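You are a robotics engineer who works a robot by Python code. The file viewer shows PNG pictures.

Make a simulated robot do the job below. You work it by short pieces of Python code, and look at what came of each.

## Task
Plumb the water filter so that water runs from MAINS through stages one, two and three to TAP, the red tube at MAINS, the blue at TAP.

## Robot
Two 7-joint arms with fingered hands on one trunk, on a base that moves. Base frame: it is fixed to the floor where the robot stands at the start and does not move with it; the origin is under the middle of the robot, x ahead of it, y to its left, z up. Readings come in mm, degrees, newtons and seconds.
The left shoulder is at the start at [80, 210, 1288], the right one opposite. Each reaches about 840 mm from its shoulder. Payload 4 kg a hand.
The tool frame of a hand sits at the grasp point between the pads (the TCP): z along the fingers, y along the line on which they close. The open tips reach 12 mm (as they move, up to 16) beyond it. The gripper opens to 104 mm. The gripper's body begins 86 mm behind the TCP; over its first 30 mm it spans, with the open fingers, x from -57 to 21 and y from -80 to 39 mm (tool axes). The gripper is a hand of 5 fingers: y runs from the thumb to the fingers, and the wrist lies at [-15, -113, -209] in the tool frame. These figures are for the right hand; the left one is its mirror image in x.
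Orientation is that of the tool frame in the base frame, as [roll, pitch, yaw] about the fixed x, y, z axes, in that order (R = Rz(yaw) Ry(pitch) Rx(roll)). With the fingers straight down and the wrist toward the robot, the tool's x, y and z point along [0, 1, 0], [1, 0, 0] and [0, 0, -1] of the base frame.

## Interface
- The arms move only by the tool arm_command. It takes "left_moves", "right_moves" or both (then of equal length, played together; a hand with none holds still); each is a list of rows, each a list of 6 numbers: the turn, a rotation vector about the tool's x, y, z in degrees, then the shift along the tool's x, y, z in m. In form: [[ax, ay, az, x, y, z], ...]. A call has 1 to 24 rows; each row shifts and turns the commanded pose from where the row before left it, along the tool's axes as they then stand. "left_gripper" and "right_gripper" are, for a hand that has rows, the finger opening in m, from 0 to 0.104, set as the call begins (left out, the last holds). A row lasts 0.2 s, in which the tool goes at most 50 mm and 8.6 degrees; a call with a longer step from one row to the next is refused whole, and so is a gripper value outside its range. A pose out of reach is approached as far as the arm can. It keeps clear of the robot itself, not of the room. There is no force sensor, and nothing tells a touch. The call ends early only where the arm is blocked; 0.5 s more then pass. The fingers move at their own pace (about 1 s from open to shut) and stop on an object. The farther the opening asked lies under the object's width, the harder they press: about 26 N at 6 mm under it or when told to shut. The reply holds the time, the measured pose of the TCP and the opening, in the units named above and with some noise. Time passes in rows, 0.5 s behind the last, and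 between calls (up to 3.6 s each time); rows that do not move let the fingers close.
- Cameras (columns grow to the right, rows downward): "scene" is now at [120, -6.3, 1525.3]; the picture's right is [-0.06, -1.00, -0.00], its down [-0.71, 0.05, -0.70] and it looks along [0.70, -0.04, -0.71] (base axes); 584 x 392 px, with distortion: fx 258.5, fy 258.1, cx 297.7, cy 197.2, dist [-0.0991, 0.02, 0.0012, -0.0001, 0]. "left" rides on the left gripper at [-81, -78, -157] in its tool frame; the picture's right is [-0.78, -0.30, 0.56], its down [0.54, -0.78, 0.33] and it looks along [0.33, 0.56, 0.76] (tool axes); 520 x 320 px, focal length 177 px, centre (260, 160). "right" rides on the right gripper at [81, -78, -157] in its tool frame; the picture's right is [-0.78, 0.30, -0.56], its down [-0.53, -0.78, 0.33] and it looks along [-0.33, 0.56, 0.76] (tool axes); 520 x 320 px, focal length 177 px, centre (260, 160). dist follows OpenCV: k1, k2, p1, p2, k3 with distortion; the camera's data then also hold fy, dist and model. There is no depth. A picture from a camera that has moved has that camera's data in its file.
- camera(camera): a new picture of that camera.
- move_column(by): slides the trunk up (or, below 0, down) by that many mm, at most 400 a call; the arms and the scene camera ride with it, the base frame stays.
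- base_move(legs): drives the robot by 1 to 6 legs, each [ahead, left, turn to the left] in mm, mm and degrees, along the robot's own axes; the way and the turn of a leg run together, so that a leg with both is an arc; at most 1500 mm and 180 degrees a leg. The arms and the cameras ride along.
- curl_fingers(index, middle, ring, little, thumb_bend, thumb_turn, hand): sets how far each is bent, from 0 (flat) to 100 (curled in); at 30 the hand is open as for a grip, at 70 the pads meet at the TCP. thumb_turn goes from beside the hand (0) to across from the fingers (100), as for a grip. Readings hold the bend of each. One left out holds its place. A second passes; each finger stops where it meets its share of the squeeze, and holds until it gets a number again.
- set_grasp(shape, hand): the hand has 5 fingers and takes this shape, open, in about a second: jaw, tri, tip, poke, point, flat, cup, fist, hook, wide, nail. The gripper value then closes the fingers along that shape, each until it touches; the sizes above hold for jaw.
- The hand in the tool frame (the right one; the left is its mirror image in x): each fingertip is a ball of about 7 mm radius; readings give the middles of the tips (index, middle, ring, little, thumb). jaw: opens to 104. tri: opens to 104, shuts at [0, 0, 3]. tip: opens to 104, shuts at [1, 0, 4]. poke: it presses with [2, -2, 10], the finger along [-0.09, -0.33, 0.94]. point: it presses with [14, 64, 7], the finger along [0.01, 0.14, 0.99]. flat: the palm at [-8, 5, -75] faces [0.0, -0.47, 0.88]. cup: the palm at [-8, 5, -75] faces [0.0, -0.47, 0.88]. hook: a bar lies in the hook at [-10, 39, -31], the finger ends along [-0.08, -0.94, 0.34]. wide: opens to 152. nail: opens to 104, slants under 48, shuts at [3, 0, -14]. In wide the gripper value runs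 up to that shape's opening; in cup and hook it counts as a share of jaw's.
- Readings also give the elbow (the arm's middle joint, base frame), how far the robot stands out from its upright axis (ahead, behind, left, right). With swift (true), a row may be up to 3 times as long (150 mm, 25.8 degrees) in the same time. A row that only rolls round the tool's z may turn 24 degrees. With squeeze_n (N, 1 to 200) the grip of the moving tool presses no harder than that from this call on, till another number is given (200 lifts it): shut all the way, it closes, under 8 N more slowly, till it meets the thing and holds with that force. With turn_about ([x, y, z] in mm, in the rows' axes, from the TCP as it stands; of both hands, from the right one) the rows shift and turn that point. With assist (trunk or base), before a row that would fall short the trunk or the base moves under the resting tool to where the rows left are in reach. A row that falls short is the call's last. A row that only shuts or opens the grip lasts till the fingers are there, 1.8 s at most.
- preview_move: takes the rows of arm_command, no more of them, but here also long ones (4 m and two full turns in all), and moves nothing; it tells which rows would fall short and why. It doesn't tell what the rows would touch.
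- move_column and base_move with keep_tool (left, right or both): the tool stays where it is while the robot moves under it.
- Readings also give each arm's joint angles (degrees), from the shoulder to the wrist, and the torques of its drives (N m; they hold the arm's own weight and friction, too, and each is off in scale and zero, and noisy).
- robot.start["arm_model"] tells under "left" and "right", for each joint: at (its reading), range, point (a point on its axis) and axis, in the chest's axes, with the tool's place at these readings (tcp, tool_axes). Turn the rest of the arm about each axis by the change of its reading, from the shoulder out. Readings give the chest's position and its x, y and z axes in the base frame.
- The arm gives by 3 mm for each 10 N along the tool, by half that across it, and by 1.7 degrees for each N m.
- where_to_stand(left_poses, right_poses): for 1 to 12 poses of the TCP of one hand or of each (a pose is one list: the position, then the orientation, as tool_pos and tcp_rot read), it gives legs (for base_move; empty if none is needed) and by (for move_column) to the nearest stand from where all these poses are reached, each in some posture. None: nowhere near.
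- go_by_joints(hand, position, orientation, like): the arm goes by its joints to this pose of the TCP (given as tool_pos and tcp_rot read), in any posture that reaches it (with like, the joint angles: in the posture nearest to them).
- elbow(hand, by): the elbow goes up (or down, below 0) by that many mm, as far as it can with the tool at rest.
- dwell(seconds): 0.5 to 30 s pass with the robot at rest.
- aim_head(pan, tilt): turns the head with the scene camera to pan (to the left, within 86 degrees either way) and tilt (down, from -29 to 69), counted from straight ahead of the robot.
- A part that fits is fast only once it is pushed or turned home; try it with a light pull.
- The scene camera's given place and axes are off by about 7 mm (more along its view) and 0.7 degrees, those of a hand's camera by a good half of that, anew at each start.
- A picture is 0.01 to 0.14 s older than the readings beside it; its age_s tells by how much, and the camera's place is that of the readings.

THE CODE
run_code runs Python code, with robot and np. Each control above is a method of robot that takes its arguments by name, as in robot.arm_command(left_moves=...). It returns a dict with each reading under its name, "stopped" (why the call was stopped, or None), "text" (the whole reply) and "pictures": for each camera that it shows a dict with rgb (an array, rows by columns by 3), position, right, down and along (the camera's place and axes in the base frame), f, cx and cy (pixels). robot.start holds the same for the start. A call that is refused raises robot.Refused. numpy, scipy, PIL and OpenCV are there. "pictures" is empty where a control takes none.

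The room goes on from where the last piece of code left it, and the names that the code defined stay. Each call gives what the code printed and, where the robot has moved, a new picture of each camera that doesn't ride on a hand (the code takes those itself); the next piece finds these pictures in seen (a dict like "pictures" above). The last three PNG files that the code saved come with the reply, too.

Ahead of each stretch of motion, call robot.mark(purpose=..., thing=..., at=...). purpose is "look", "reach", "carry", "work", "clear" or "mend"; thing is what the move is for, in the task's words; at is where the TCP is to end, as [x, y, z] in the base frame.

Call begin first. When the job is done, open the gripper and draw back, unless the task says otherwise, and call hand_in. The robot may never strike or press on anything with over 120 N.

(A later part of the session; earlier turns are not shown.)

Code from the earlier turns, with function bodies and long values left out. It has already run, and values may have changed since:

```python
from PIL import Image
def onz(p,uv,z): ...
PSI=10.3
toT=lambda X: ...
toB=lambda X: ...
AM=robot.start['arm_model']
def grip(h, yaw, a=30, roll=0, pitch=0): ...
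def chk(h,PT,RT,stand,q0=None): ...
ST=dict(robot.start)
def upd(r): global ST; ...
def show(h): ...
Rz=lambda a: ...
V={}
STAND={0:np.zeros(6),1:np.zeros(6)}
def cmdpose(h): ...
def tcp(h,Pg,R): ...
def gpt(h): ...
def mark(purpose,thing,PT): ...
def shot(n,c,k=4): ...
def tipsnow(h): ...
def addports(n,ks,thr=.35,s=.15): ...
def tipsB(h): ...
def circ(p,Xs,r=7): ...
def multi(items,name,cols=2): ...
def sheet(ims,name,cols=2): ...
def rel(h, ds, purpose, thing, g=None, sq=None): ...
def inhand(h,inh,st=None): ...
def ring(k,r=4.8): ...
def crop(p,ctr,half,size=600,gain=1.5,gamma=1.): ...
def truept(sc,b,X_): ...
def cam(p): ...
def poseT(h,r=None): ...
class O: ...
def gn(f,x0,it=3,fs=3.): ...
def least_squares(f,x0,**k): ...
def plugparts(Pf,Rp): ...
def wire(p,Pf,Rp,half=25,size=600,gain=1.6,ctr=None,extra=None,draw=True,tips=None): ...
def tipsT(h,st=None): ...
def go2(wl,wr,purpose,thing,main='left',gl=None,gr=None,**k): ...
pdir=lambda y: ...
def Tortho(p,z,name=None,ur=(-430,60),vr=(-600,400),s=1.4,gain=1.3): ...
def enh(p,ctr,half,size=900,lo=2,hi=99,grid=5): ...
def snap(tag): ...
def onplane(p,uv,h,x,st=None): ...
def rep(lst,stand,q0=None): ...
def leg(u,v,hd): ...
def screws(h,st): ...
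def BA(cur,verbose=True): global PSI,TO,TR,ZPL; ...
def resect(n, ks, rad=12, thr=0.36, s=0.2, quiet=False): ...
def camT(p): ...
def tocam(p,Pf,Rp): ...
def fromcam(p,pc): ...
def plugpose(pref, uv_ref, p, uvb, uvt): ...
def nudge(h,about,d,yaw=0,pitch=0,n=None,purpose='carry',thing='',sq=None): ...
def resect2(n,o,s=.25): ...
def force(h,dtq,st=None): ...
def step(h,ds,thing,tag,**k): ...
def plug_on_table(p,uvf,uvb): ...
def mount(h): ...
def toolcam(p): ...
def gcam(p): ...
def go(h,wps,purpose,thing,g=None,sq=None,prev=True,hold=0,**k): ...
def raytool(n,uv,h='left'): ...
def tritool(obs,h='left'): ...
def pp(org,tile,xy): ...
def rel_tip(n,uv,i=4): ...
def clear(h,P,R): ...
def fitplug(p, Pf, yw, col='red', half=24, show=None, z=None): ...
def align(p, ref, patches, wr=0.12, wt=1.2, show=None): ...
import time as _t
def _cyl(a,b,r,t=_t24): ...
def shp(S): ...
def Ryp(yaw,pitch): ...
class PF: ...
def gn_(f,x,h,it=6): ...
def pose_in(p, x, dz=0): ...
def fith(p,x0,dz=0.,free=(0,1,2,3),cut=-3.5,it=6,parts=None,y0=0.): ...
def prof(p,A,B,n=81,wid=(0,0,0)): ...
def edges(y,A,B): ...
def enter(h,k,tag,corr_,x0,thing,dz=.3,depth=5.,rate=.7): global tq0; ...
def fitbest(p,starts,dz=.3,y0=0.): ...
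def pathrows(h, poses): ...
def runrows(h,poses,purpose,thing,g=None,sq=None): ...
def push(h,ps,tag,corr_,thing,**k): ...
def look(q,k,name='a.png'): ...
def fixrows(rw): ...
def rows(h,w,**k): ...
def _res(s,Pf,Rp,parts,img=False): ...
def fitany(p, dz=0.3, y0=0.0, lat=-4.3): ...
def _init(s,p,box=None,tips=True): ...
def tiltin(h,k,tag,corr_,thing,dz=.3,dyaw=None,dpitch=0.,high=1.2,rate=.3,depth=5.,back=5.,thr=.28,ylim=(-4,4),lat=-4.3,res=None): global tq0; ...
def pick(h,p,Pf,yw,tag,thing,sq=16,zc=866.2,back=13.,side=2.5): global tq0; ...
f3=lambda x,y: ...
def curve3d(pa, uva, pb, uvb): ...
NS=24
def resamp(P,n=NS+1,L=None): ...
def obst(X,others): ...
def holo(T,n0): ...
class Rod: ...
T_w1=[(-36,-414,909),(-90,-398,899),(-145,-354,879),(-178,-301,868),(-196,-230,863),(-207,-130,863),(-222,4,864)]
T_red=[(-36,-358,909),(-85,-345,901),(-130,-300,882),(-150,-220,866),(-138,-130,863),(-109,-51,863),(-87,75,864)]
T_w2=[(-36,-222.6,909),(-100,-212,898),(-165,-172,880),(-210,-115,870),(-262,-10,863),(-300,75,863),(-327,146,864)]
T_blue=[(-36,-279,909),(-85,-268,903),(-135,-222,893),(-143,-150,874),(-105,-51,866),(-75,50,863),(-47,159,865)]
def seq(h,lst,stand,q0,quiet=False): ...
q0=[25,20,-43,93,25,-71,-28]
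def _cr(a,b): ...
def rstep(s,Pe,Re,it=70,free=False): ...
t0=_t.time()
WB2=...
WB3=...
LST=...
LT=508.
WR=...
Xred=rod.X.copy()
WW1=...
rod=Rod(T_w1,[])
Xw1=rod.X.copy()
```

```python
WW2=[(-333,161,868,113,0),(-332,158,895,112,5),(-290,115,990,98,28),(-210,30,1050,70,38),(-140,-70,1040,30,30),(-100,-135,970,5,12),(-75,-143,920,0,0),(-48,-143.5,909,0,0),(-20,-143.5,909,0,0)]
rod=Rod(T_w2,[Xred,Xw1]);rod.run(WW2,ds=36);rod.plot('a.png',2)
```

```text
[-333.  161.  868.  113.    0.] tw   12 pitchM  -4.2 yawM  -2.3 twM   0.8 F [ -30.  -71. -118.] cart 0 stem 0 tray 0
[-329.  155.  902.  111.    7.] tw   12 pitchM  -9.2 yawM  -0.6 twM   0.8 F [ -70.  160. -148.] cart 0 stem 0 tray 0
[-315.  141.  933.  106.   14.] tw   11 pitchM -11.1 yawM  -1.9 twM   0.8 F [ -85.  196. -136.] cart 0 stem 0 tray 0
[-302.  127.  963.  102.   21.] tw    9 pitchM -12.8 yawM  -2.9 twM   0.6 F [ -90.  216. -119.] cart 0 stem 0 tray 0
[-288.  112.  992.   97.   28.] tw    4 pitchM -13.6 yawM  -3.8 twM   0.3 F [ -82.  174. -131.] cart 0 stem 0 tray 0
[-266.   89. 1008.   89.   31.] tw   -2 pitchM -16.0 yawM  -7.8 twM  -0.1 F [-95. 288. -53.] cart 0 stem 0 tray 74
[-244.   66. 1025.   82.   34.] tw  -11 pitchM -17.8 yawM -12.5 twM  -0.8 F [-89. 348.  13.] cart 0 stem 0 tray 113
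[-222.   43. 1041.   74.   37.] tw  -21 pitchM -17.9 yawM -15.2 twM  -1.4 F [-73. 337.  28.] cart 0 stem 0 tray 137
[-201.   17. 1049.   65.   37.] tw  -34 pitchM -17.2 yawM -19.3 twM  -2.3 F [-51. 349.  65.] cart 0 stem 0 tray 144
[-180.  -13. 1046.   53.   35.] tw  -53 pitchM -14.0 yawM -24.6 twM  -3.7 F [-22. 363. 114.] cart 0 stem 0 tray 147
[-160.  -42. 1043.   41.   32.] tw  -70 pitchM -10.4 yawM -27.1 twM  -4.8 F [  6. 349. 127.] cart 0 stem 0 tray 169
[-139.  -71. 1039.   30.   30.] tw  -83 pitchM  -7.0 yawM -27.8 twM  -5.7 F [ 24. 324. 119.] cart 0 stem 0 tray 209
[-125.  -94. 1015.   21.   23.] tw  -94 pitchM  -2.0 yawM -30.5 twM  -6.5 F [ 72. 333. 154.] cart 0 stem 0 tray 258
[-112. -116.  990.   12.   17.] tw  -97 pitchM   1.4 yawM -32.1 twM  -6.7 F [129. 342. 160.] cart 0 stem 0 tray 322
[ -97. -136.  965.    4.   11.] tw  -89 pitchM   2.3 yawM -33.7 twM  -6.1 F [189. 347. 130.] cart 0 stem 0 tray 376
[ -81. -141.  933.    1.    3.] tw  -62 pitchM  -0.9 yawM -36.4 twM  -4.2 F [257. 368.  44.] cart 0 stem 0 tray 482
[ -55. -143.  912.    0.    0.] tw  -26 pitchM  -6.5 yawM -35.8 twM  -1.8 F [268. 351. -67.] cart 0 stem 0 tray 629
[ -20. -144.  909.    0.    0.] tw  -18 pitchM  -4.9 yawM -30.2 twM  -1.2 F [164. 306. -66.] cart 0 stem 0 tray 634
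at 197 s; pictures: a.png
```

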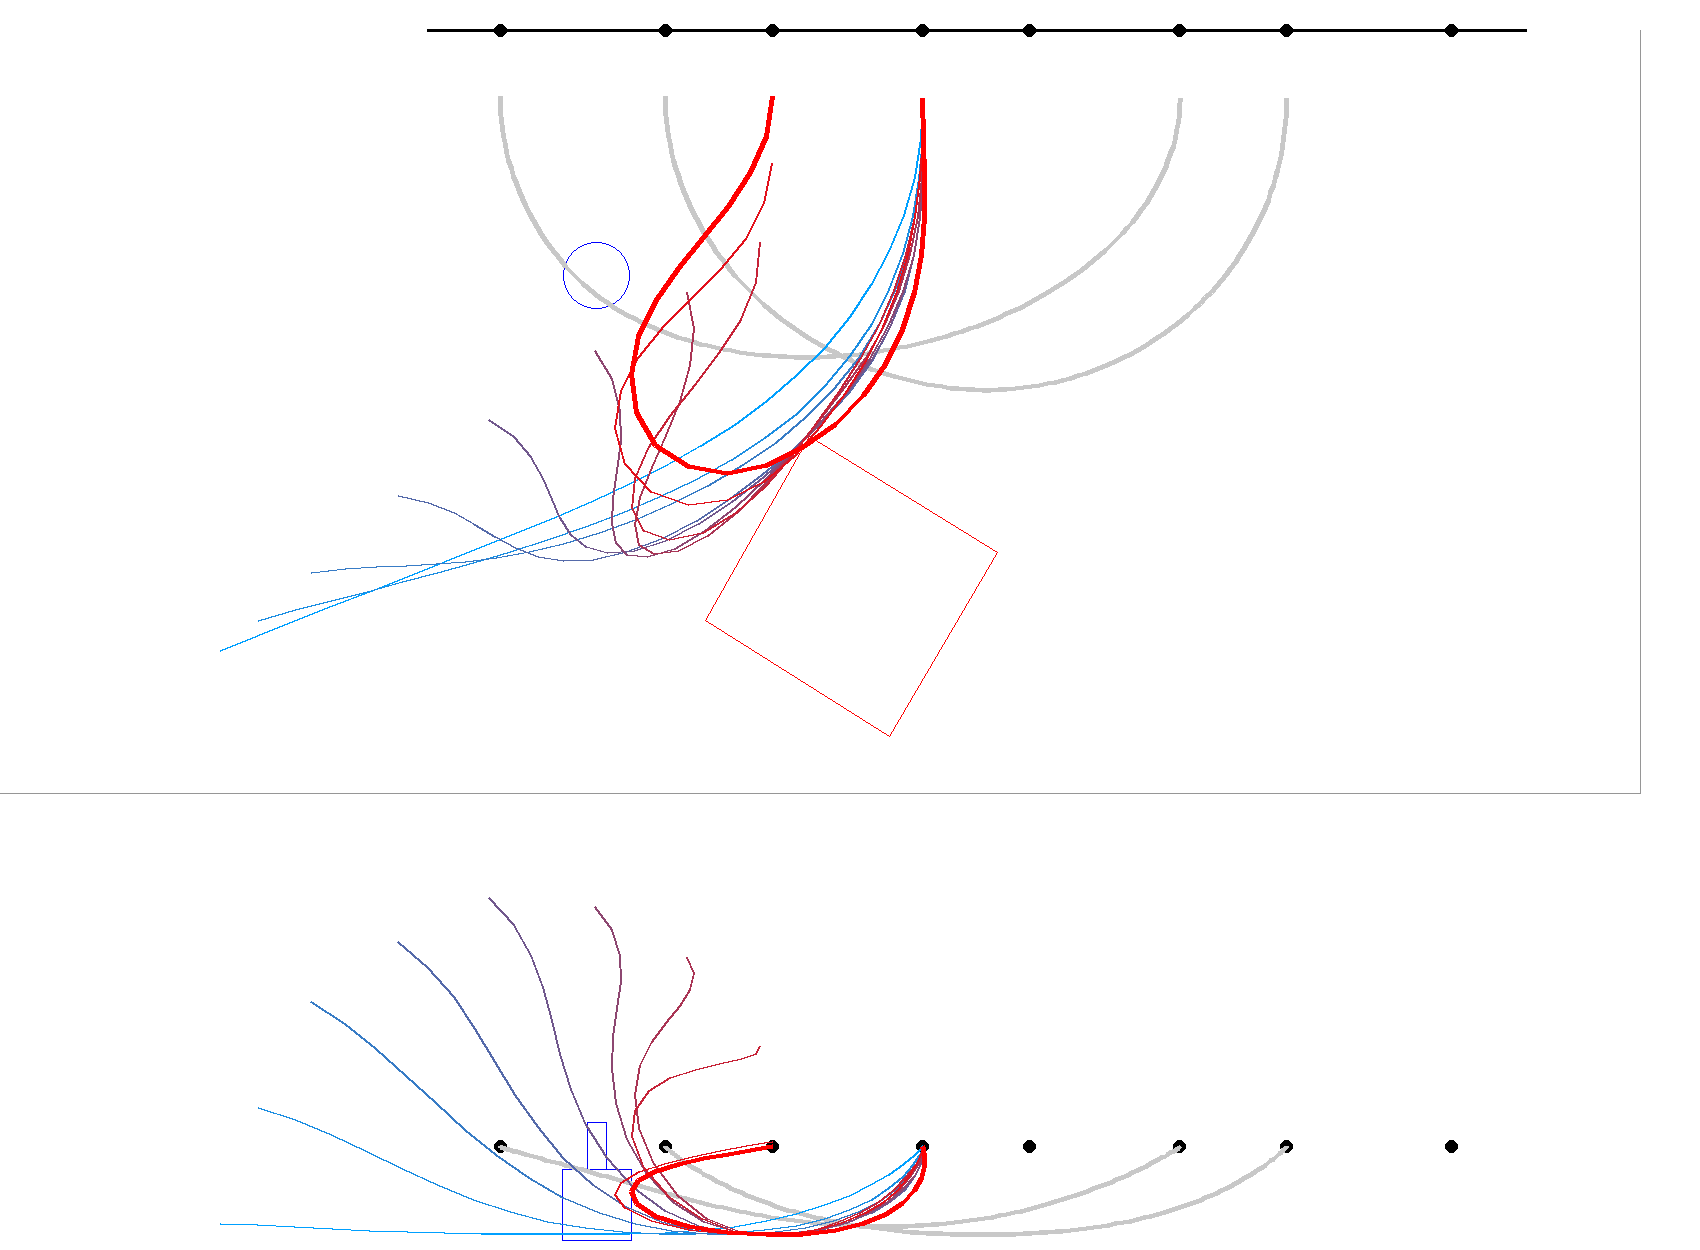

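```python
print(STAND,PSI)
print([(n,V[n]['st']['robot x, y, heading'],V[n]['st']['stands out']) for n in('L0','L1','L4','L15','L20','L28','L60') if 'stands out' in V[n]['st']])
# red emergency button and plate corners
for z in(200,250,300,350):
    print(z,'L51',[np.round(toT(onz(cam(V['L51']),f3(*x),z))[:2]-[-702.4,-252.3]) for x in[(1460,636),(1240,712),(1228,880),(1345,937)]],'R32',[np.round(toT(onz(cam(V['R32']),f3(*x),z))[:2]-[-702.4,-252.3]) for x in[(100,606),(335,672),(398,848)]])
S=V['S28'];print([np.round(toT(onz(cam(S),(x/2.5,y/2.5),z))[:2]-[-702.4,-252.3]) for z in(250,300,350) for x,y in[(755,918),(650,942)]])
for nm,pts in[('low shelf',[(0,487),(515,715)]),('mid shelf',[(0,345),(620,648)]),('top',[(100,20),(800,470)])]:
    for z in(150,200,300,400,500,860): print(nm,z,[np.round(toT(onz(cam(V['R32']),f3(*x),z))[:2]) for x in pts])
```

```text
{0: array([-0.  ,  0.  ,  0.25,  3.58, -3.38, -0.01]), 1: array([ 0.01,  0.  ,  0.23,  4.68, -1.01,  0.01]), 2: array([-0.01, -0.  ,  0.21,  4.28, -2.37,  0.  ])} 10.505376897351757
[('L0', [3.0, 1.2, -0.0], [634.0, 270.0, 299.0, 286.0]), ('L1', [420.8, -526.0, -4.0], [562.0, 270.0, 300.0, 294.0]), ('L4', [420.8, -526.0, -4.0], [569.0, 270.0, 300.0, 294.0]), ('L15', [420.8, -526.0, -4.0], [697.0, 270.0, 300.0, 304.0]), ('L20', [423.8, -531.9, -29.1], [636.0, 270.0, 301.0, 351.0]), ('L28', [423.8, -534.8, -29.1], [532.0, 270.0, 473.0, 350.0]), ('L60', [423.8, -534.8, -29.1], [491.0, 270.0, 547.0, 350.0])]
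200 L51 [array([244., -92.]), array([247., 132.]), array([109., 246.]), array([ 45., 181.])] R32 [array([241., 140.]), array([262., -70.]), array([ 128., -232.])]
250 L51 [array([246., -69.]), array([249., 142.]), array([119., 249.]), array([ 58., 188.])] R32 [array([232., 123.]), array([252., -74.]), array([ 126., -227.])]
300 L51 [array([248., -47.]), array([251., 152.]), array([129., 253.]), array([ 72., 195.])] R32 [array([223., 106.]), array([242., -78.]), array([ 124., -221.])]
350 L51 [array([250., -24.]), array([253., 161.]), array([139., 256.]), array([ 85., 202.])] R32 [array([214.,  89.]), array([232., -83.]), array([ 122., -216.])]
[array([248., -72.]), array([240., 103.]), array([242., -71.]), array([234.,  98.]), array([235., -69.]), array([228.,  92.])]
low shelf 150 [array([-385.,   53.]), array([-399., -538.])]
low shelf 200 [array([-398.,   27.]), array([-411., -530.])]
low shelf 300 [array([-423.,  -24.]), array([-435., -513.])]
low shelf 400 [array([-448.,  -75.]), array([-458., -497.])]
low shelf 500 [array([-474., -126.]), array([-482., -480.])]
low shelf 860 [array([-565., -309.]), array([-567., -421.])]
mid shelf 150 [array([-249.,  180.]), array([-248., -640.])]
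mid shelf 200 [array([-270.,  147.]), array([-268., -626.])]
mid shelf 300 [array([-311.,   82.]), array([-309., -598.])]
mid shelf 400 [array([-351.,   16.]), array([-350., -570.])]
mid shelf 500 [array([-392.,  -49.]), array([-391., -541.])]
mid shelf 860 [array([-539., -285.]), array([-539., -440.])]
top 150 [array([288., 557.]), array([ 389., -899.])]
top 200 [array([237., 503.]), array([ 332., -870.])]
top 300 [array([134., 394.]), array([ 218., -813.])]
top 400 [array([ 32., 286.]), array([ 105., -755.])]
top 500 [array([-70., 177.]), array([  -9., -697.])]
top 860 [array([-438., -214.]), array([-419., -489.])]
at 197 s; pictures: none, as the robot has not moved
```

```python
def chestT(a,l,z,st=(-703,-252,-40)): return np.r_[(np.array([st[0],st[1],0])+Rz(st[2])@[a,l,0])[:2],z]
WL=[((-48,-272,955),grip('left',-3,20,10),14),((-150,-255,985),grip('left',-60,12,3),30),(chestT(375,300,965),grip('left',-118,7,0),30)]
Pr=gpt('right');WR_=[(Pr+[0,0,70],poseT('right')[1],14)]
rl=[[0.]*6]*2+rows('left',[(tcp('left',x[0],x[1]),)+tuple(x[1:]) for x in WL],wmax=8.3)
rr=rows('right',[(tcp('right',x[0],x[1]),)+tuple(x[1:]) for x in WR_]);rr=[[0.]*6]*(len(rl)-len(rr))+rr
print(len(rl),WL[-1][0]);t=robot.preview_move(left_moves=rl,right_moves=rr)['text'];print(t[:400]);assert t.startswith('every row') and len(rl)<=24
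rel('left',[(2.5,0,0),(1.5,0,0)],'clear','blue tube plug')
mark('clear','blue tube plug',WL[-1][0]);upd(robot.arm_command(left_moves=rl,right_moves=rr,left_gripper=.03));show('left');show('right');print(ST['stands out'])
L67=shot('L67','left');Image.fromarray(np.clip(L67['rgb']*1.3,0,255).astype(np.uint8)).resize((1560,960),Image.BICUBIC).save('b.png')
S=seen['scene']
```

```text
23 [-222.9  -263.23  965.  ]
every row is in reach
left fingertips at the last pose, as now bent (base frame): [[899.0, -464.0, 966.0], [893.0, -443.0, 1027.0], [897.0, -427.0, 1032.0], [899.0, -414.0, 1035.0], [877.0, -458.0, 968.0]]
right fingertips at the last pose, as now bent (base frame): [[690.0, -717.0, 953.0], [656.0, -733.0, 998.0], [654.0, -749.0, 1005.0], [655.0, -761.0, 1012.0], [643.0, -726.0, 945.0]]
pinch [ -16.21 -275.28  909.84] moved [ 0.23  0.16 -0.1 ] turn [ 0.05  0.31 -0.06] open 8.2 stopped None tq [-0.21, 14.68, -3.37, 4.94, -0.37, -0.19, -0.04]
left T [-222.7  -263.52  968.65] open 29.2 q [-28.4, 10.4, 62.8, 130.2, 11.3, -102.7, -16.7] elb [-509. -191.  949.] stopped None
right T [-501.01 -477.09  952.7 ] open 33.9 q [-28.2, -18.8, 1.3, 138.9, 10.0, -74.2, -11.3] elb [-892. -442.  974.] stopped None
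[424.0, 270.0, 373.0, 330.0]
at 203 s; pictures: scene, b.png
```

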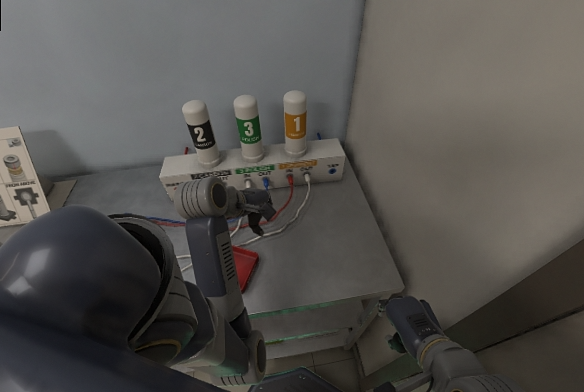

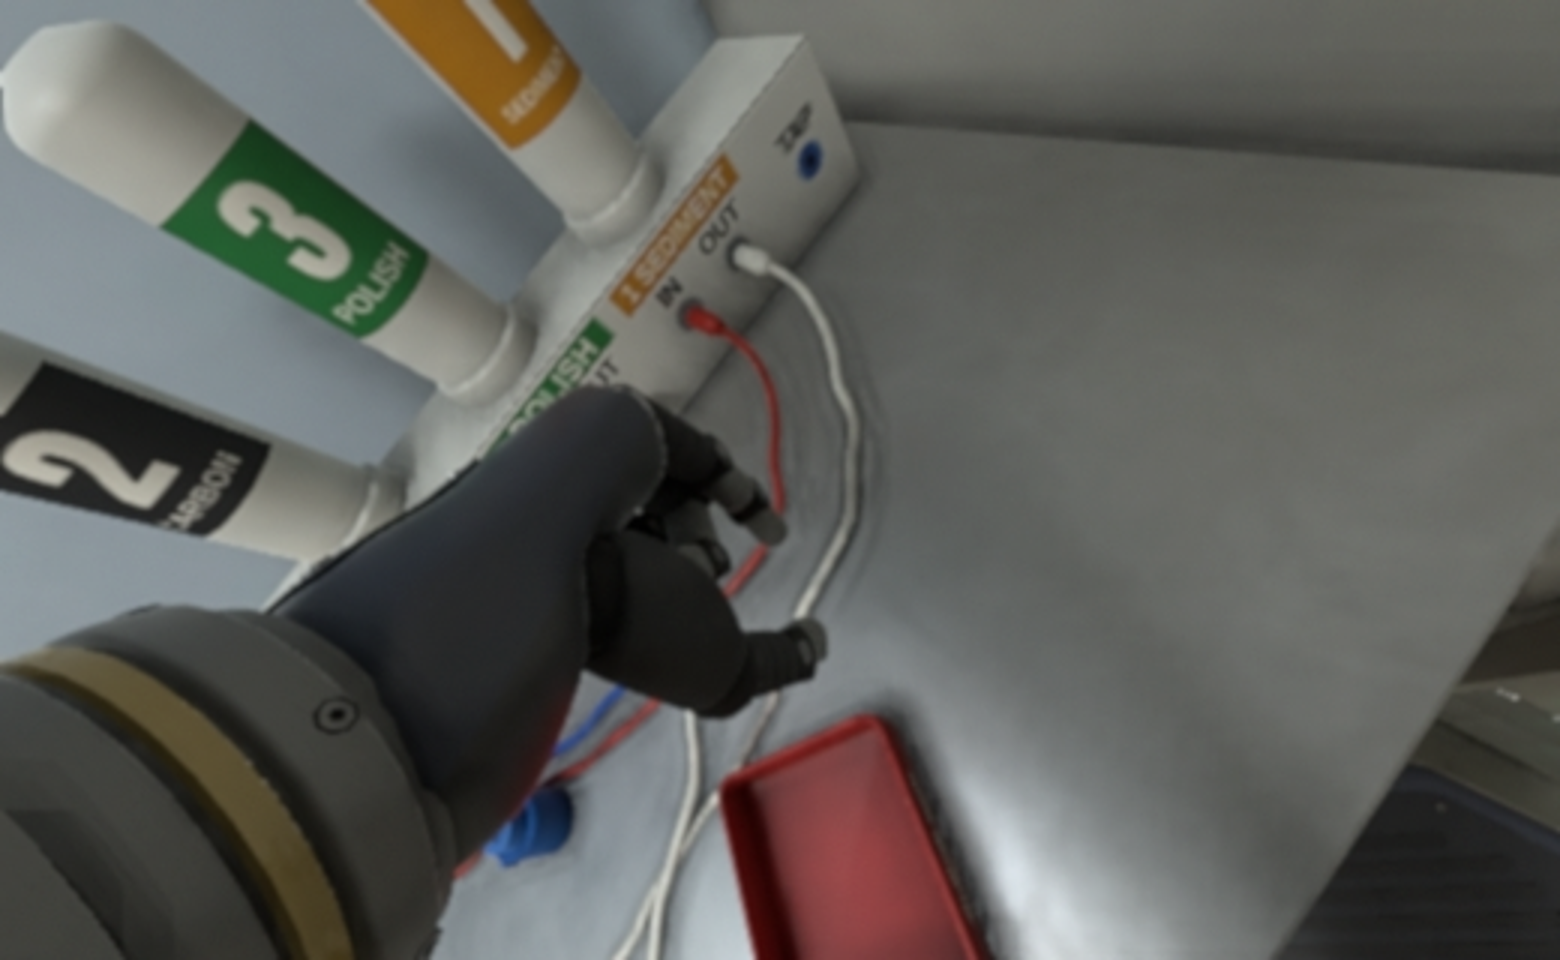

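```python
import inspect, time
names='upd poseT gpt gcam toolcam grip dflt pdir Rz Ryp mark go go2 rel runrows rows tcp force leg show chestT chk rep seq clear shot cam camT proj onz tri f3 plug_on_table fitplug fitany fith pick tiltin push look align addports resect BA wire enh crop sheet zoom Tortho toT toB'.split()
s=shot('S68','scene',4); r_=shot('R68','right',3); l_=shot('L68','left',3)
def big(p,n,k=3,g=1.2): Image.fromarray(np.clip(p['rgb']*g,0,255).astype(np.uint8)).resize((p['rgb'].shape[1]*k,p['rgb'].shape[0]*k),Image.BICUBIC).save(n)
big(s,'a.png');big(l_,'b.png');big(r_,'c.png')
```

```text
at 203 s; pictures: a.png, b.png, c.png
```

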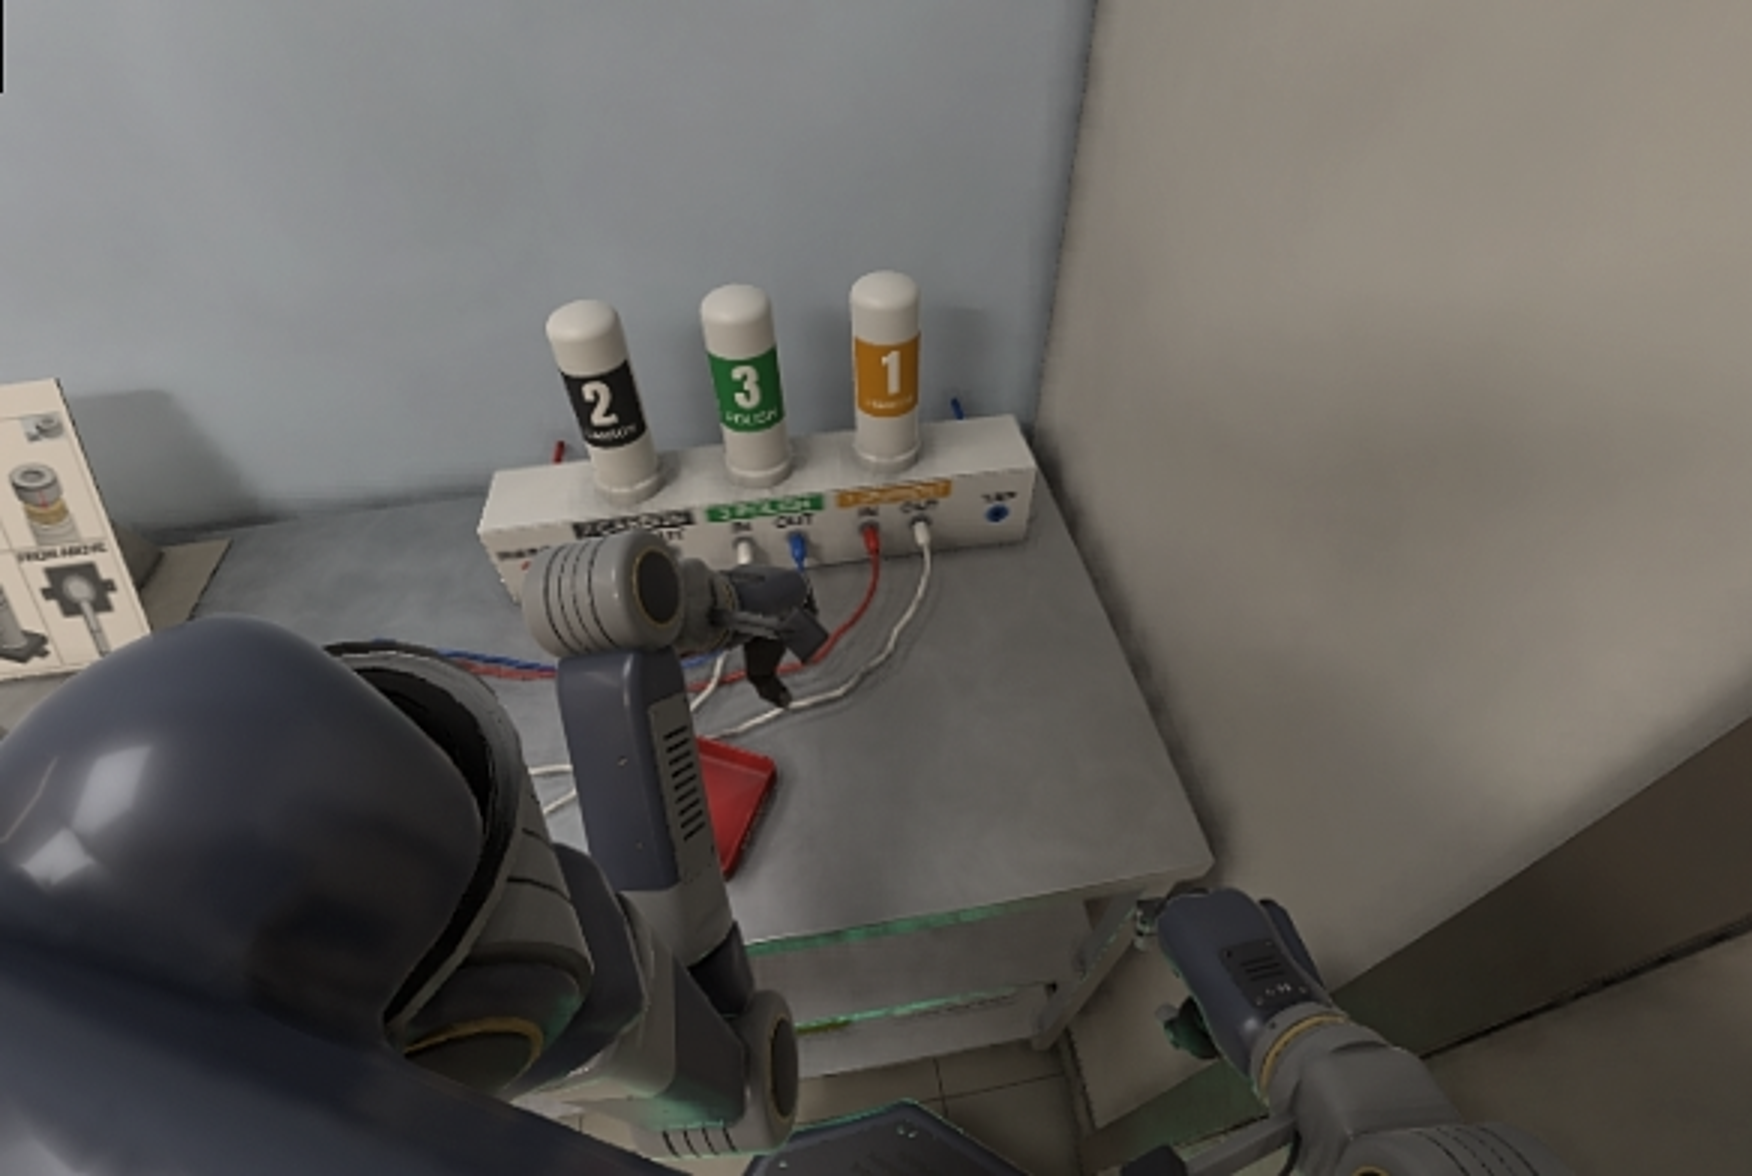

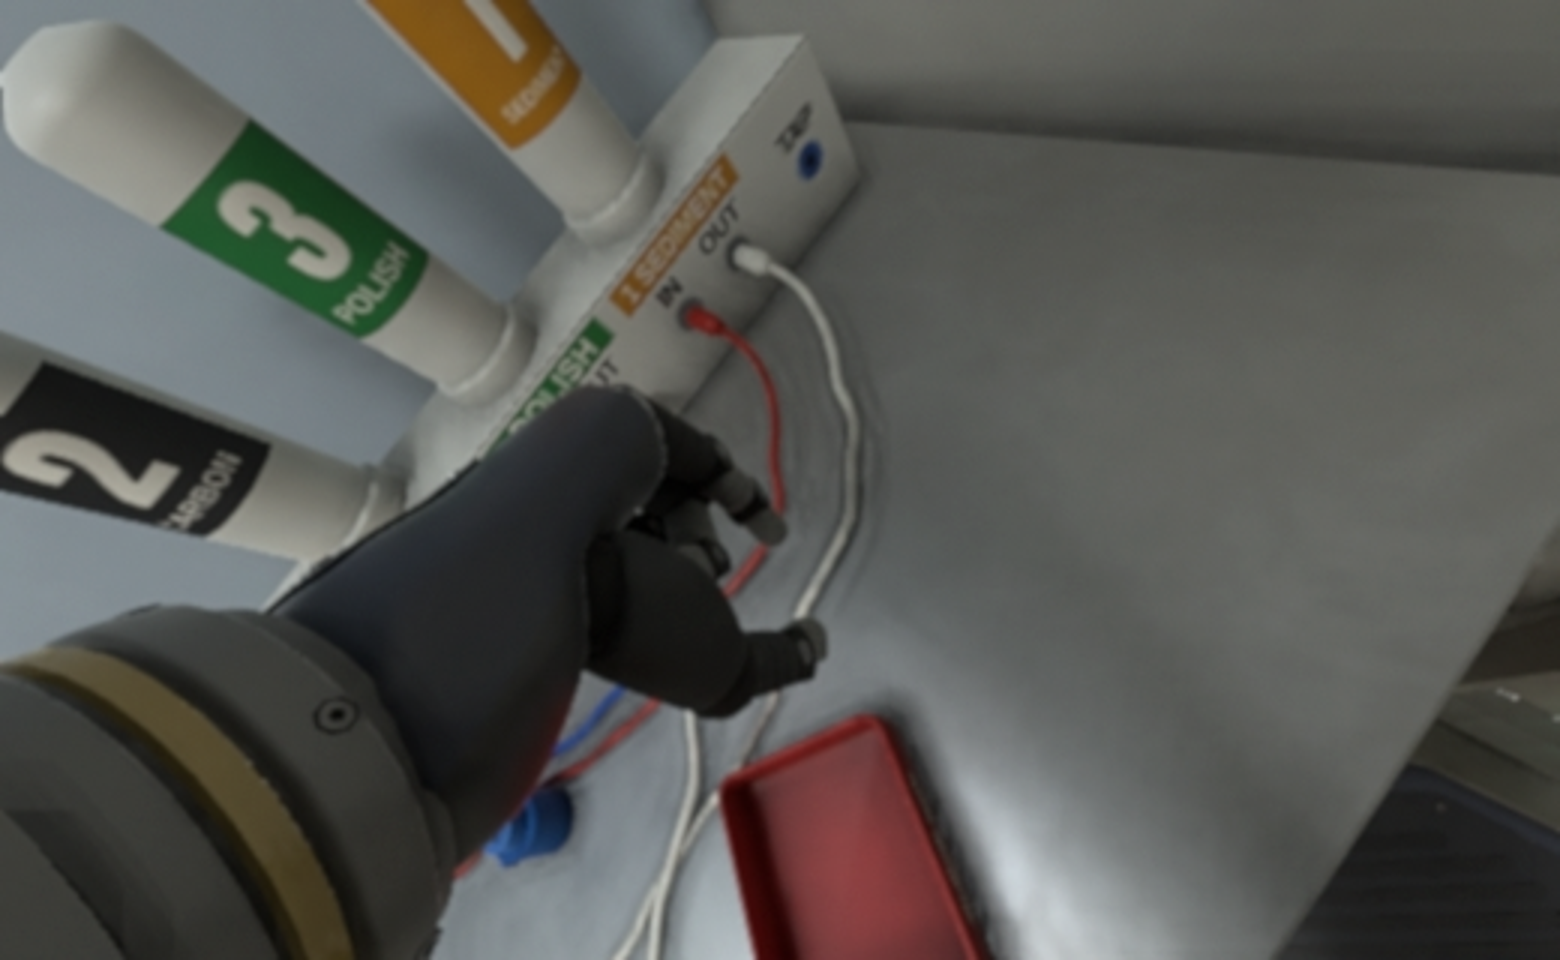

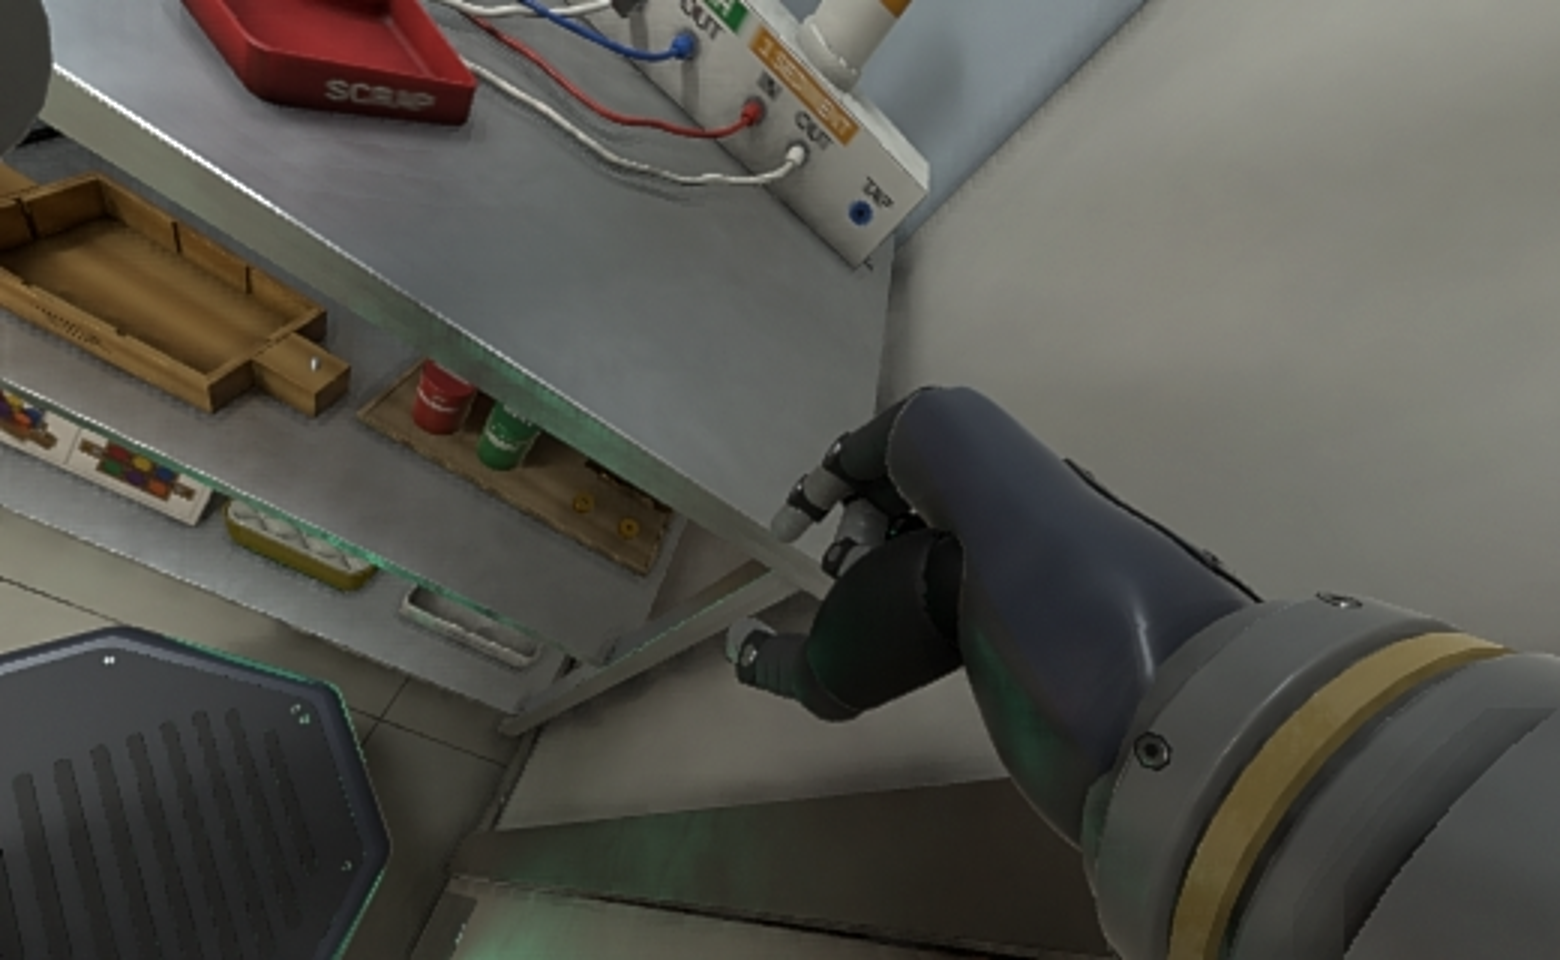

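```python
q0=ST['right_joint angles']
lst=[('blueL',(-43.5,175,866),79,7,0,0)]+[('b%d'%i,w[:3],w[3],7,0,w[4]*.7) for i,w in enumerate(WB2[1:-2])]+[('TAPpre',(-50,-505,908),0,8,11,0),('TAP',(-17,-505,908),0,0,11,0),
('redL',(-83,91,866),78,7,0,0)]+[('r%d'%i,w[:3],w[3],7,0,w[4]*.7) for i,w in enumerate(WR[1:-1])]+[('MAINS',(-50,-4,908),0,8,0,0),('MAINS',(-17,-4,908),0,0,0,0),
('w1L',(-223,20,866),94,7,0,0),('2in',(-50,-91,908),0,8,0,0),('2in',(-17,-91,908),0,0,0,0),('w2L',(-333,161,866),113,7,0,0),('2out',(-50,-147,908),0,8,-4,0),('2out',(-17,-147,908),0,0,-4,0)]
print(AM['right']['range'])
print(seq('right',lst,(-703,-70,35,1250),q0))
for st in [(-703,-70,35,1250),(-703,-100,35,1250),(-703,-100,30,1250),(-703,-70,30,1250),(-703,-70,40,1250),(-703,-120,40,1250)]:
    print(st,seq('right',lst,st,q0,True))
```

```text
[[-107.0, 107.0], [-66.0, 124.0], [-147.0, 147.0], [2.0, 147.0], [-164.0, 164.0], [-115.0, 115.0], [-172.0, 172.0]]
  blueL err 0.0 [-11.  47.   3.  47. -30. -68.  62.] elb [-378.  -49. 1031.] wr [-163.  157. 1072.] d 534
  b0 err 0.0 [-11.  46.   4.  55. -28. -72.  59.] elb [-382.  -51. 1027.] wr [-167.  146. 1103.] d 513
  b1 err 0.0 [-11.  43.   8.  76. -21. -77.  58.] elb [-389.  -57. 1019.] wr [-186.   95. 1180.] d 449
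  b2 err 0.0 [-11.  47.  11.  90. -20. -87.  59.] elb [-379.  -49. 1030.] wr [-208.   46. 1259.] d 395
  b3 err 0.0 [ -9.  47.  13. 106. -29. -98.  62.] elb [-372.  -51. 1033.] wr [-250.  -19. 1305.] d 328
  b4 err 0.0 [  -6.   46.   10.  109.  -59. -109.   78.] elb [-369.  -63. 1027.] wr [-260.  -30. 1305.] d 314
  b5 err 0.0 [   2.   57.   28.   91.  -83. -112.   84.] elb [-322.  -58. 1072.] wr [-143. -110. 1308.] d 391
  b6 err 0.0 [  23.   60.   38.   75.  -77. -106.   75.] elb [-274. -134. 1089.] wr [ -74. -275. 1263.] d 453
  b7 err 0.0 [ 33.  51.  42.  71. -63. -86.  60.] elb [-295. -174. 1052.] wr [ -91. -361. 1171.] d 466
  TAPpre err 0.0 [ 42.  54.  47.  60. -50. -76.  47.] elb [-285. -211. 1063.] wr [ -94. -433. 1131.] d 501
  TAP err 0.0 [ 48.  63.  42.  38. -58. -78.  54.] elb [-262. -243. 1102.] wr [ -32. -434. 1135.] d 554
  redL err 0.0 [-14.  30.  13.  74. -30. -74.  51.] elb [-435.  -93.  981.] wr [-202.   75. 1072.] d 455
  r0 err 0.0 [-14.  31.  13.  80. -28. -77.  49.] elb [-433.  -91.  983.] wr [-205.   65. 1103.] d 435
  r1 err 0.0 [-14.  31.  16.  94. -20. -82.  49.] elb [-432.  -89.  984.] wr [-222.   22. 1169.] d 378
  r2 err 0.0 [-20.  30.  16. 106. -30. -91.  64.] elb [-447.  -86.  981.] wr [-278.   20. 1206.] d 329
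  r3 err 0.0 [ -26.   29.   13.  102.  -48. -103.   84.] elb [-460.  -80.  980.] wr [-305.   68. 1190.] d 347
  r4 err 0.0 [ -22.   39.   18.   77.  -55. -112.  101.] elb [-430.  -48. 1005.] wr [-217.  113. 1144.] d 446
  r5 err 0.0 [ -13.   50.   22.   52.  -55. -110.  111.] elb [-378.  -29. 1045.] wr [-124.  115. 1118.] d 521
  r6 err 0.0 [  -9.   56.   22.   41.  -55. -106.  115.] elb [-351.  -27. 1070.] wr [ -88.  113. 1115.] d 549
  MAINS err 0.0 [  -9.   55.   22.   44.  -55. -106.  114.] elb [-356.  -29. 1063.] wr [ -94.  109. 1113.] d 542
  MAINS err 0.0 [   0.   71.   23.   13.  -54. -102.  118.] elb [-297.  -32. 1134.] wr [ -32.  109. 1117.] d 591
  w1L err 0.0 [-15.  -1.   8. 111. -18. -77.  40.] elb [-537. -214.  951.] wr [-333.  -28. 1072.] d 309
  2in err 0.0 [   0.   44.   14.   60.  -49. -108.  104.] elb [-361.  -81. 1023.] wr [ -94.   22. 1113.] d 498
  2in err 0.0 [   6.   57.   15.   39.  -49. -106.  103.] elb [-313.  -74. 1070.] wr [ -32.   22. 1117.] d 551
  w2L err 0.0 [-21.   8. -16. 103. -21. -80.  50.] elb [-503. -183.  950.] wr [-422.   79. 1072.] d 344
  2out err 0.0 [  10.   40.    5.   65.  -47. -109.  100.] elb [-360. -120. 1007.] wr [ -94.  -20. 1105.] d 484
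  2out err 0.0 [  13.   52.    6.   45.  -45. -107.   99.] elb [-313. -110. 1051.] wr [ -32.  -19. 1109.] d 538
(3, np.float64(0.0), 591)
(-703, -70, 35, 1250) (3, np.float64(0.0), 591)
(-703, -100, 35, 1250) (3, np.float64(5.7), 598)
(-703, -100, 30, 1250) (3, np.float64(16.3), 598)
(-703, -70, 30, 1250) (3, np.float64(6.7), 598)
(-703, -70, 40, 1250) (3, np.float64(0.0), 574)
(-703, -120, 40, 1250) (3, np.float64(2.0), 598)
at 203 s; pictures: none, as the robot has not moved
```

```python
key=[l for l in lst if l[0] in('blueL','TAPpre','TAP','redL','MAINS','w1L','2in','w2L','2out')]
def seq2(st):
    q=np.array(q0,float);out=[]
    for nm,P,yaw,a,roll,pit in lst:
        q,e,pts=chk('right',P,grip('right',yaw,a,roll,pit),st,q)
        if nm in('blueL','TAP','MAINS','w1L','2in','w2L','2out','b5','r4'): out.append('%s e%.0f j4 %.0f j6 %.0f ez%.0f'%(nm,e,q[3],q[5],pts[3][2]))
    print(st,' | '.join(out))
for st in [(-703,-70,40,1250),(-703,-50,40,1250),(-703,-30,40,1250),(-703,-50,42,1260),(-703,-50,45,1250),(-703,-70,45,1250)]: seq2(st)
```

```text
(-703, -70, 40, 1250) blueL e0 j4 54 j6 -70 ez1017 | b5 e0 j4 95 j6 -112 ez1065 | TAP e0 j4 39 j6 -77 ez1100 | r4 e0 j4 82 j6 -112 ez997 | MAINS e0 j4 51 j6 -107 ez1048 | MAINS e0 j4 27 j6 -105 ez1104 | w1L e0 j4 114 j6 -76 ez953 | 2in e0 j4 66 j6 -108 ez1013 | 2in e0 j4 46 j6 -107 ez1056 | w2L e0 j4 106 j6 -81 ez950 | 2out e0 j4 70 j6 -108 ez999 | 2out e0 j4 51 j6 -108 ez1038
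(-703, -50, 40, 1250) blueL e0 j4 59 j6 -70 ez1008 | b5 e0 j4 95 j6 -112 ez1062 | TAP e0 j4 34 j6 -76 ez1107 | r4 e0 j4 85 j6 -112 ez990 | MAINS e0 j4 55 j6 -107 ez1039 | MAINS e0 j4 33 j6 -105 ez1090 | w1L e0 j4 116 j6 -75 ez955 | 2in e0 j4 68 j6 -107 ez1009 | 2in e0 j4 49 j6 -106 ez1050 | w2L e0 j4 110 j6 -80 ez950 | 2out e0 j4 72 j6 -106 ez996 | 2out e0 j4 54 j6 -106 ez1034
(-703, -30, 40, 1250) blueL e0 j4 63 j6 -71 ez1000 | b5 e0 j4 96 j6 -112 ez1058 | TAP e0 j4 29 j6 -74 ez1116 | r4 e0 j4 89 j6 -112 ez984 | MAINS e0 j4 58 j6 -107 ez1030 | MAINS e0 j4 38 j6 -106 ez1078 | w1L e0 j4 118 j6 -74 ez958 | 2in e0 j4 70 j6 -106 ez1005 | 2in e0 j4 52 j6 -106 ez1044 | w2L e0 j4 113 j6 -78 ez952 | 2out e0 j4 74 j6 -105 ez993 | 2out e0 j4 55 j6 -105 ez1030
(-703, -50, 42, 1260) blueL e0 j4 60 j6 -69 ez1012 | b5 e0 j4 97 j6 -112 ez1062 | TAP e0 j4 33 j6 -75 ez1113 | r4 e0 j4 87 j6 -112 ez994 | MAINS e0 j4 56 j6 -107 ez1040 | MAINS e0 j4 35 j6 -105 ez1089 | w1L e0 j4 116 j6 -72 ez968 | 2in e0 j4 69 j6 -106 ez1013 | 2in e0 j4 51 j6 -105 ez1053 | w2L e0 j4 110 j6 -77 ez961 | 2out e0 j4 73 j6 -105 ez1002 | 2out e0 j4 54 j6 -105 ez1038
(-703, -50, 45, 1250) blueL e0 j4 65 j6 -71 ez998 | b5 e0 j4 98 j6 -112 ez1057 | TAP e0 j4 34 j6 -75 ez1107 | r4 e0 j4 90 j6 -112 ez984 | MAINS e0 j4 61 j6 -107 ez1028 | MAINS e0 j4 41 j6 -106 ez1073 | w1L e0 j4 119 j6 -74 ez960 | 2in e0 j4 73 j6 -106 ez1002 | 2in e0 j4 55 j6 -106 ez1039 | w2L e0 j4 113 j6 -79 ez952 | 2out e0 j4 76 j6 -105 ez990 | 2out e0 j4 58 j6 -106 ez1025
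(-703, -70, 45, 1250) blueL e0 j4 60 j6 -71 ez1005 | b5 e0 j4 97 j6 -112 ez1060 | TAP e0 j4 39 j6 -77 ez1099 | r4 e0 j4 87 j6 -112 ez990 | MAINS e0 j4 57 j6 -107 ez1036 | MAINS e0 j4 36 j6 -106 ez1084 | w1L e0 j4 117 j6 -75 ez957 | 2in e0 j4 70 j6 -107 ez1006 | 2in e0 j4 52 j6 -107 ez1044 | w2L e0 j4 110 j6 -80 ez950 | 2out e0 j4 74 j6 -107 ez993 | 2out e0 j4 56 j6 -107 ez1029
at 203 s; pictures: none, as the robot has not moved
```

```python
big(V['S0'],'a.png',2);big(V['S1'],'b.png',2);big(V['S2'],'c.png',2)
def legs(ps):
    c=np.array(ST['chest position']);th=ST['robot x, y, heading'][2];c[2]=0;out=[]
    for u,v,hd in ps:
        dth=hd+PSI-th;B=toB((u,v,0));d=Rz(-th)@(B-c);d=Rz(-dth/2)@d/np.sinc(np.radians(dth)/2/np.pi)
        out.append([round(float(d[0]),1),round(float(d[1]),1),round(float(dth),1)]);c=B;th=hd+PSI
    return out
print(toT(ST['chest position']),legs([(-724,-155,0),(-703,-55,40)]))
```

```text
[-704.01 -250.82 1248.57] [[-52.3, 84.9, 39.6], [55.0, 88.6, 40.0]]
at 203 s; pictures: a.png, b.png, c.png
```

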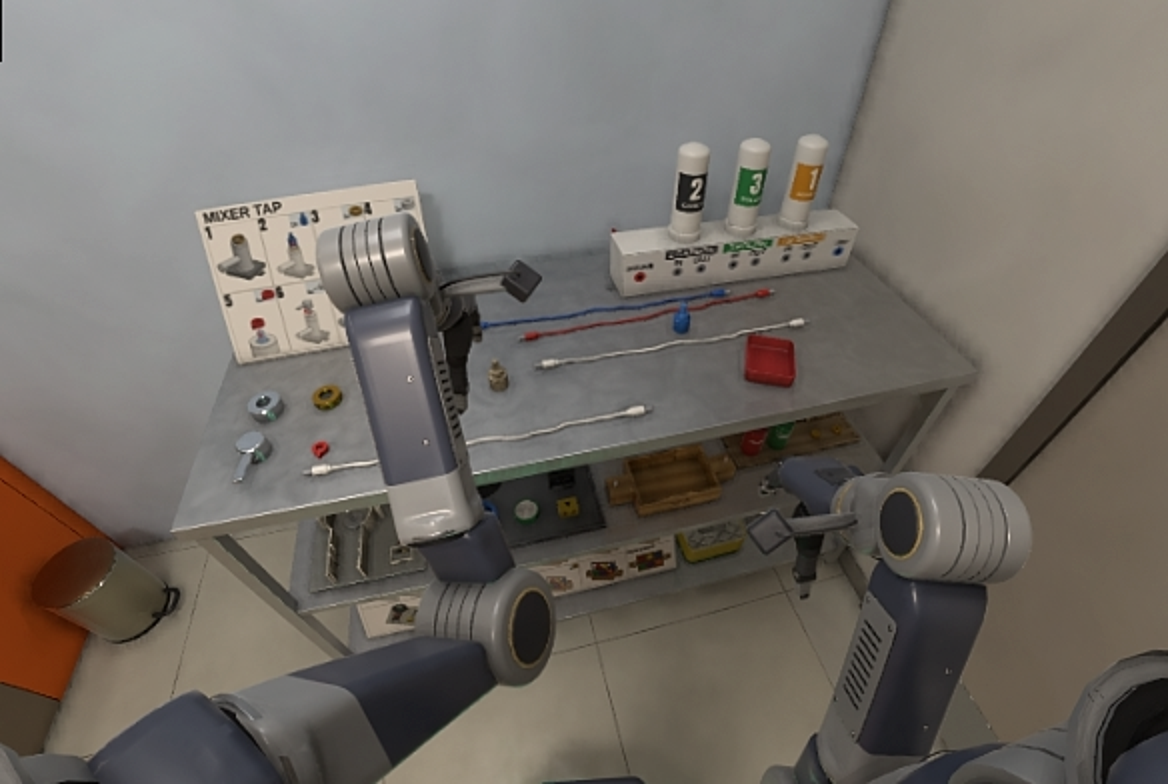

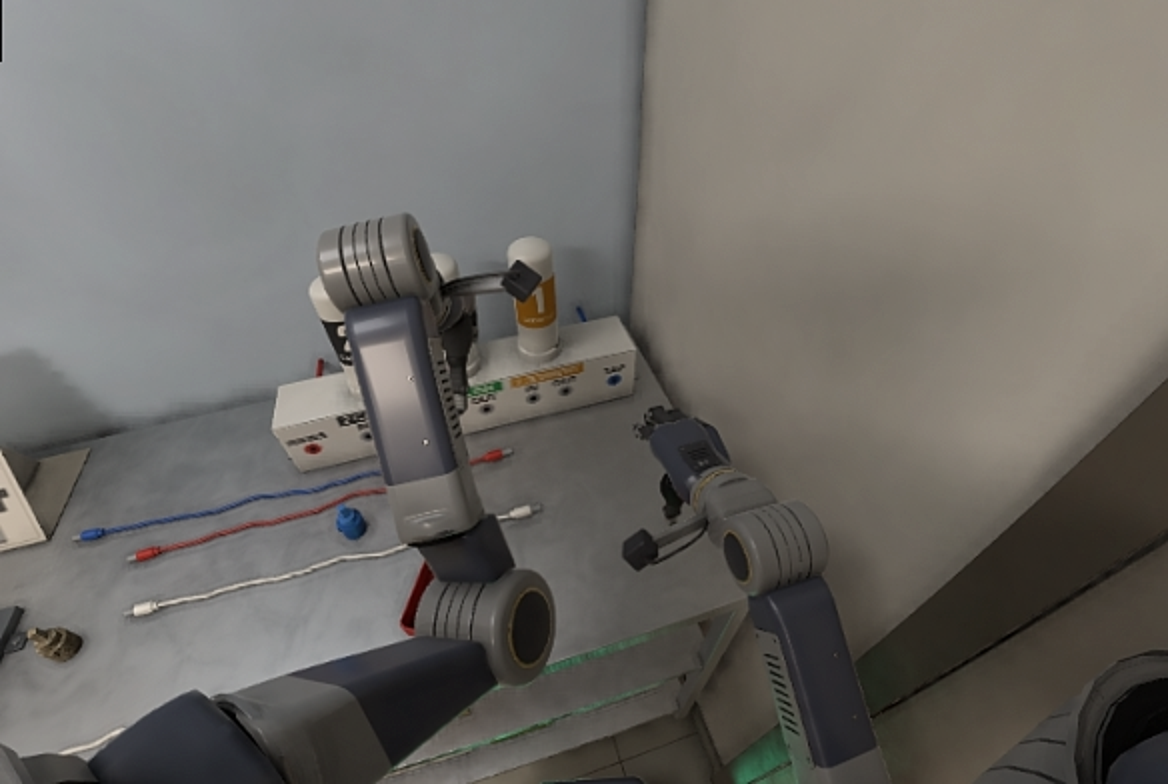

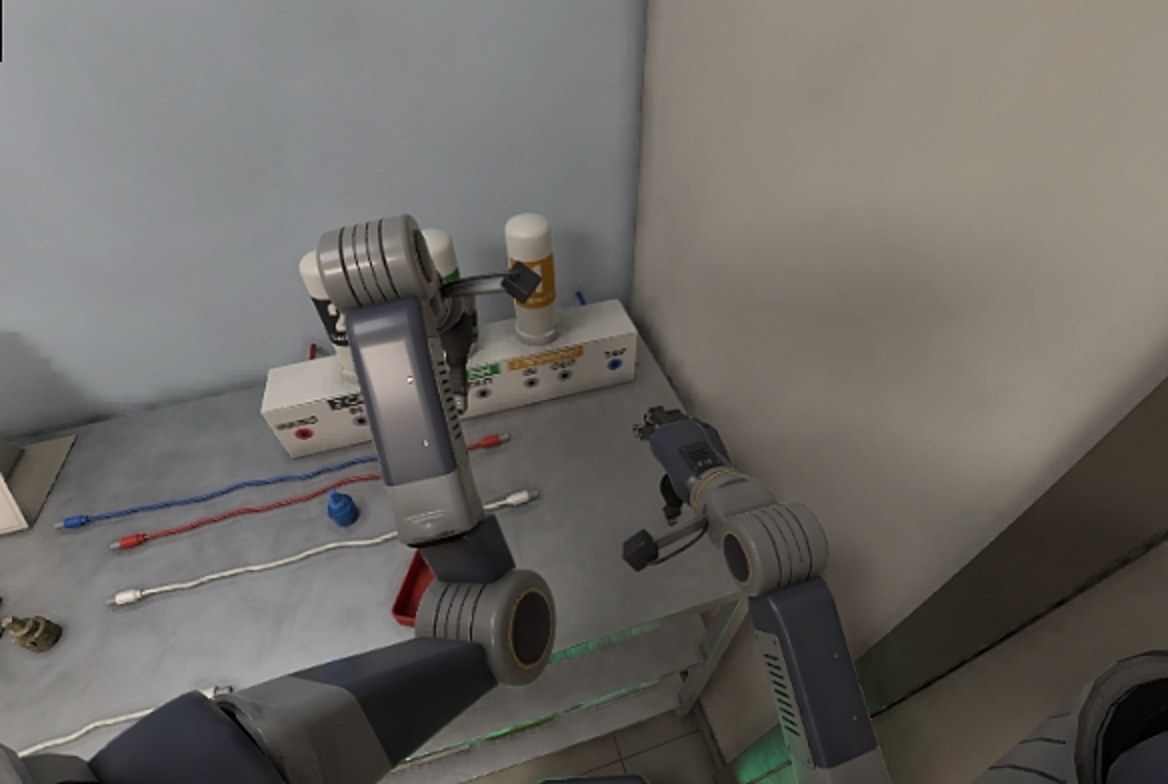

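```python
mark('reach','free end of the blue tube',chestT(299,-42,950,(-703,-55,40)))
r=upd(robot.base_move(legs=legs([(-724,-155,0),(-704,-55,40)])))
print(r['stopped'],toT(ST['chest position']),ST['robot x, y, heading'][2]-PSI)
if not r['stopped']:
    mark('look','water filter and tubes',chestT(299,-42,950,(-703,-55,40)))
    r=upd(robot.aim_head(pan=-36,tilt=48))
    CUR=3;STAND[3]=STAND[2].copy()
    s=shot('S69','scene',4); r_=shot('R69','right',4); l_=shot('L69','left',3)
    big(s,'a.png');big(r_,'b.png');big(l_,'c.png',2)
show('left');show('right')
```

```text
None [-704.65  -52.48 1250.59] 40.39462310264824
left T [-607.99  416.79  970.04] open 29.2 q [-28.5, 10.5, 62.8, 130.2, 11.1, -102.8, -16.6] elb [-734.  150.  953.] stopped None
right T [-449.26  109.69  953.27] open 33.9 q [-28.2, -18.7, 1.4, 138.9, 10.2, -74.2, -11.5] elb [-552. -268.  973.] stopped None
at 209 s; pictures: scene, a.png, b.png, c.png
```

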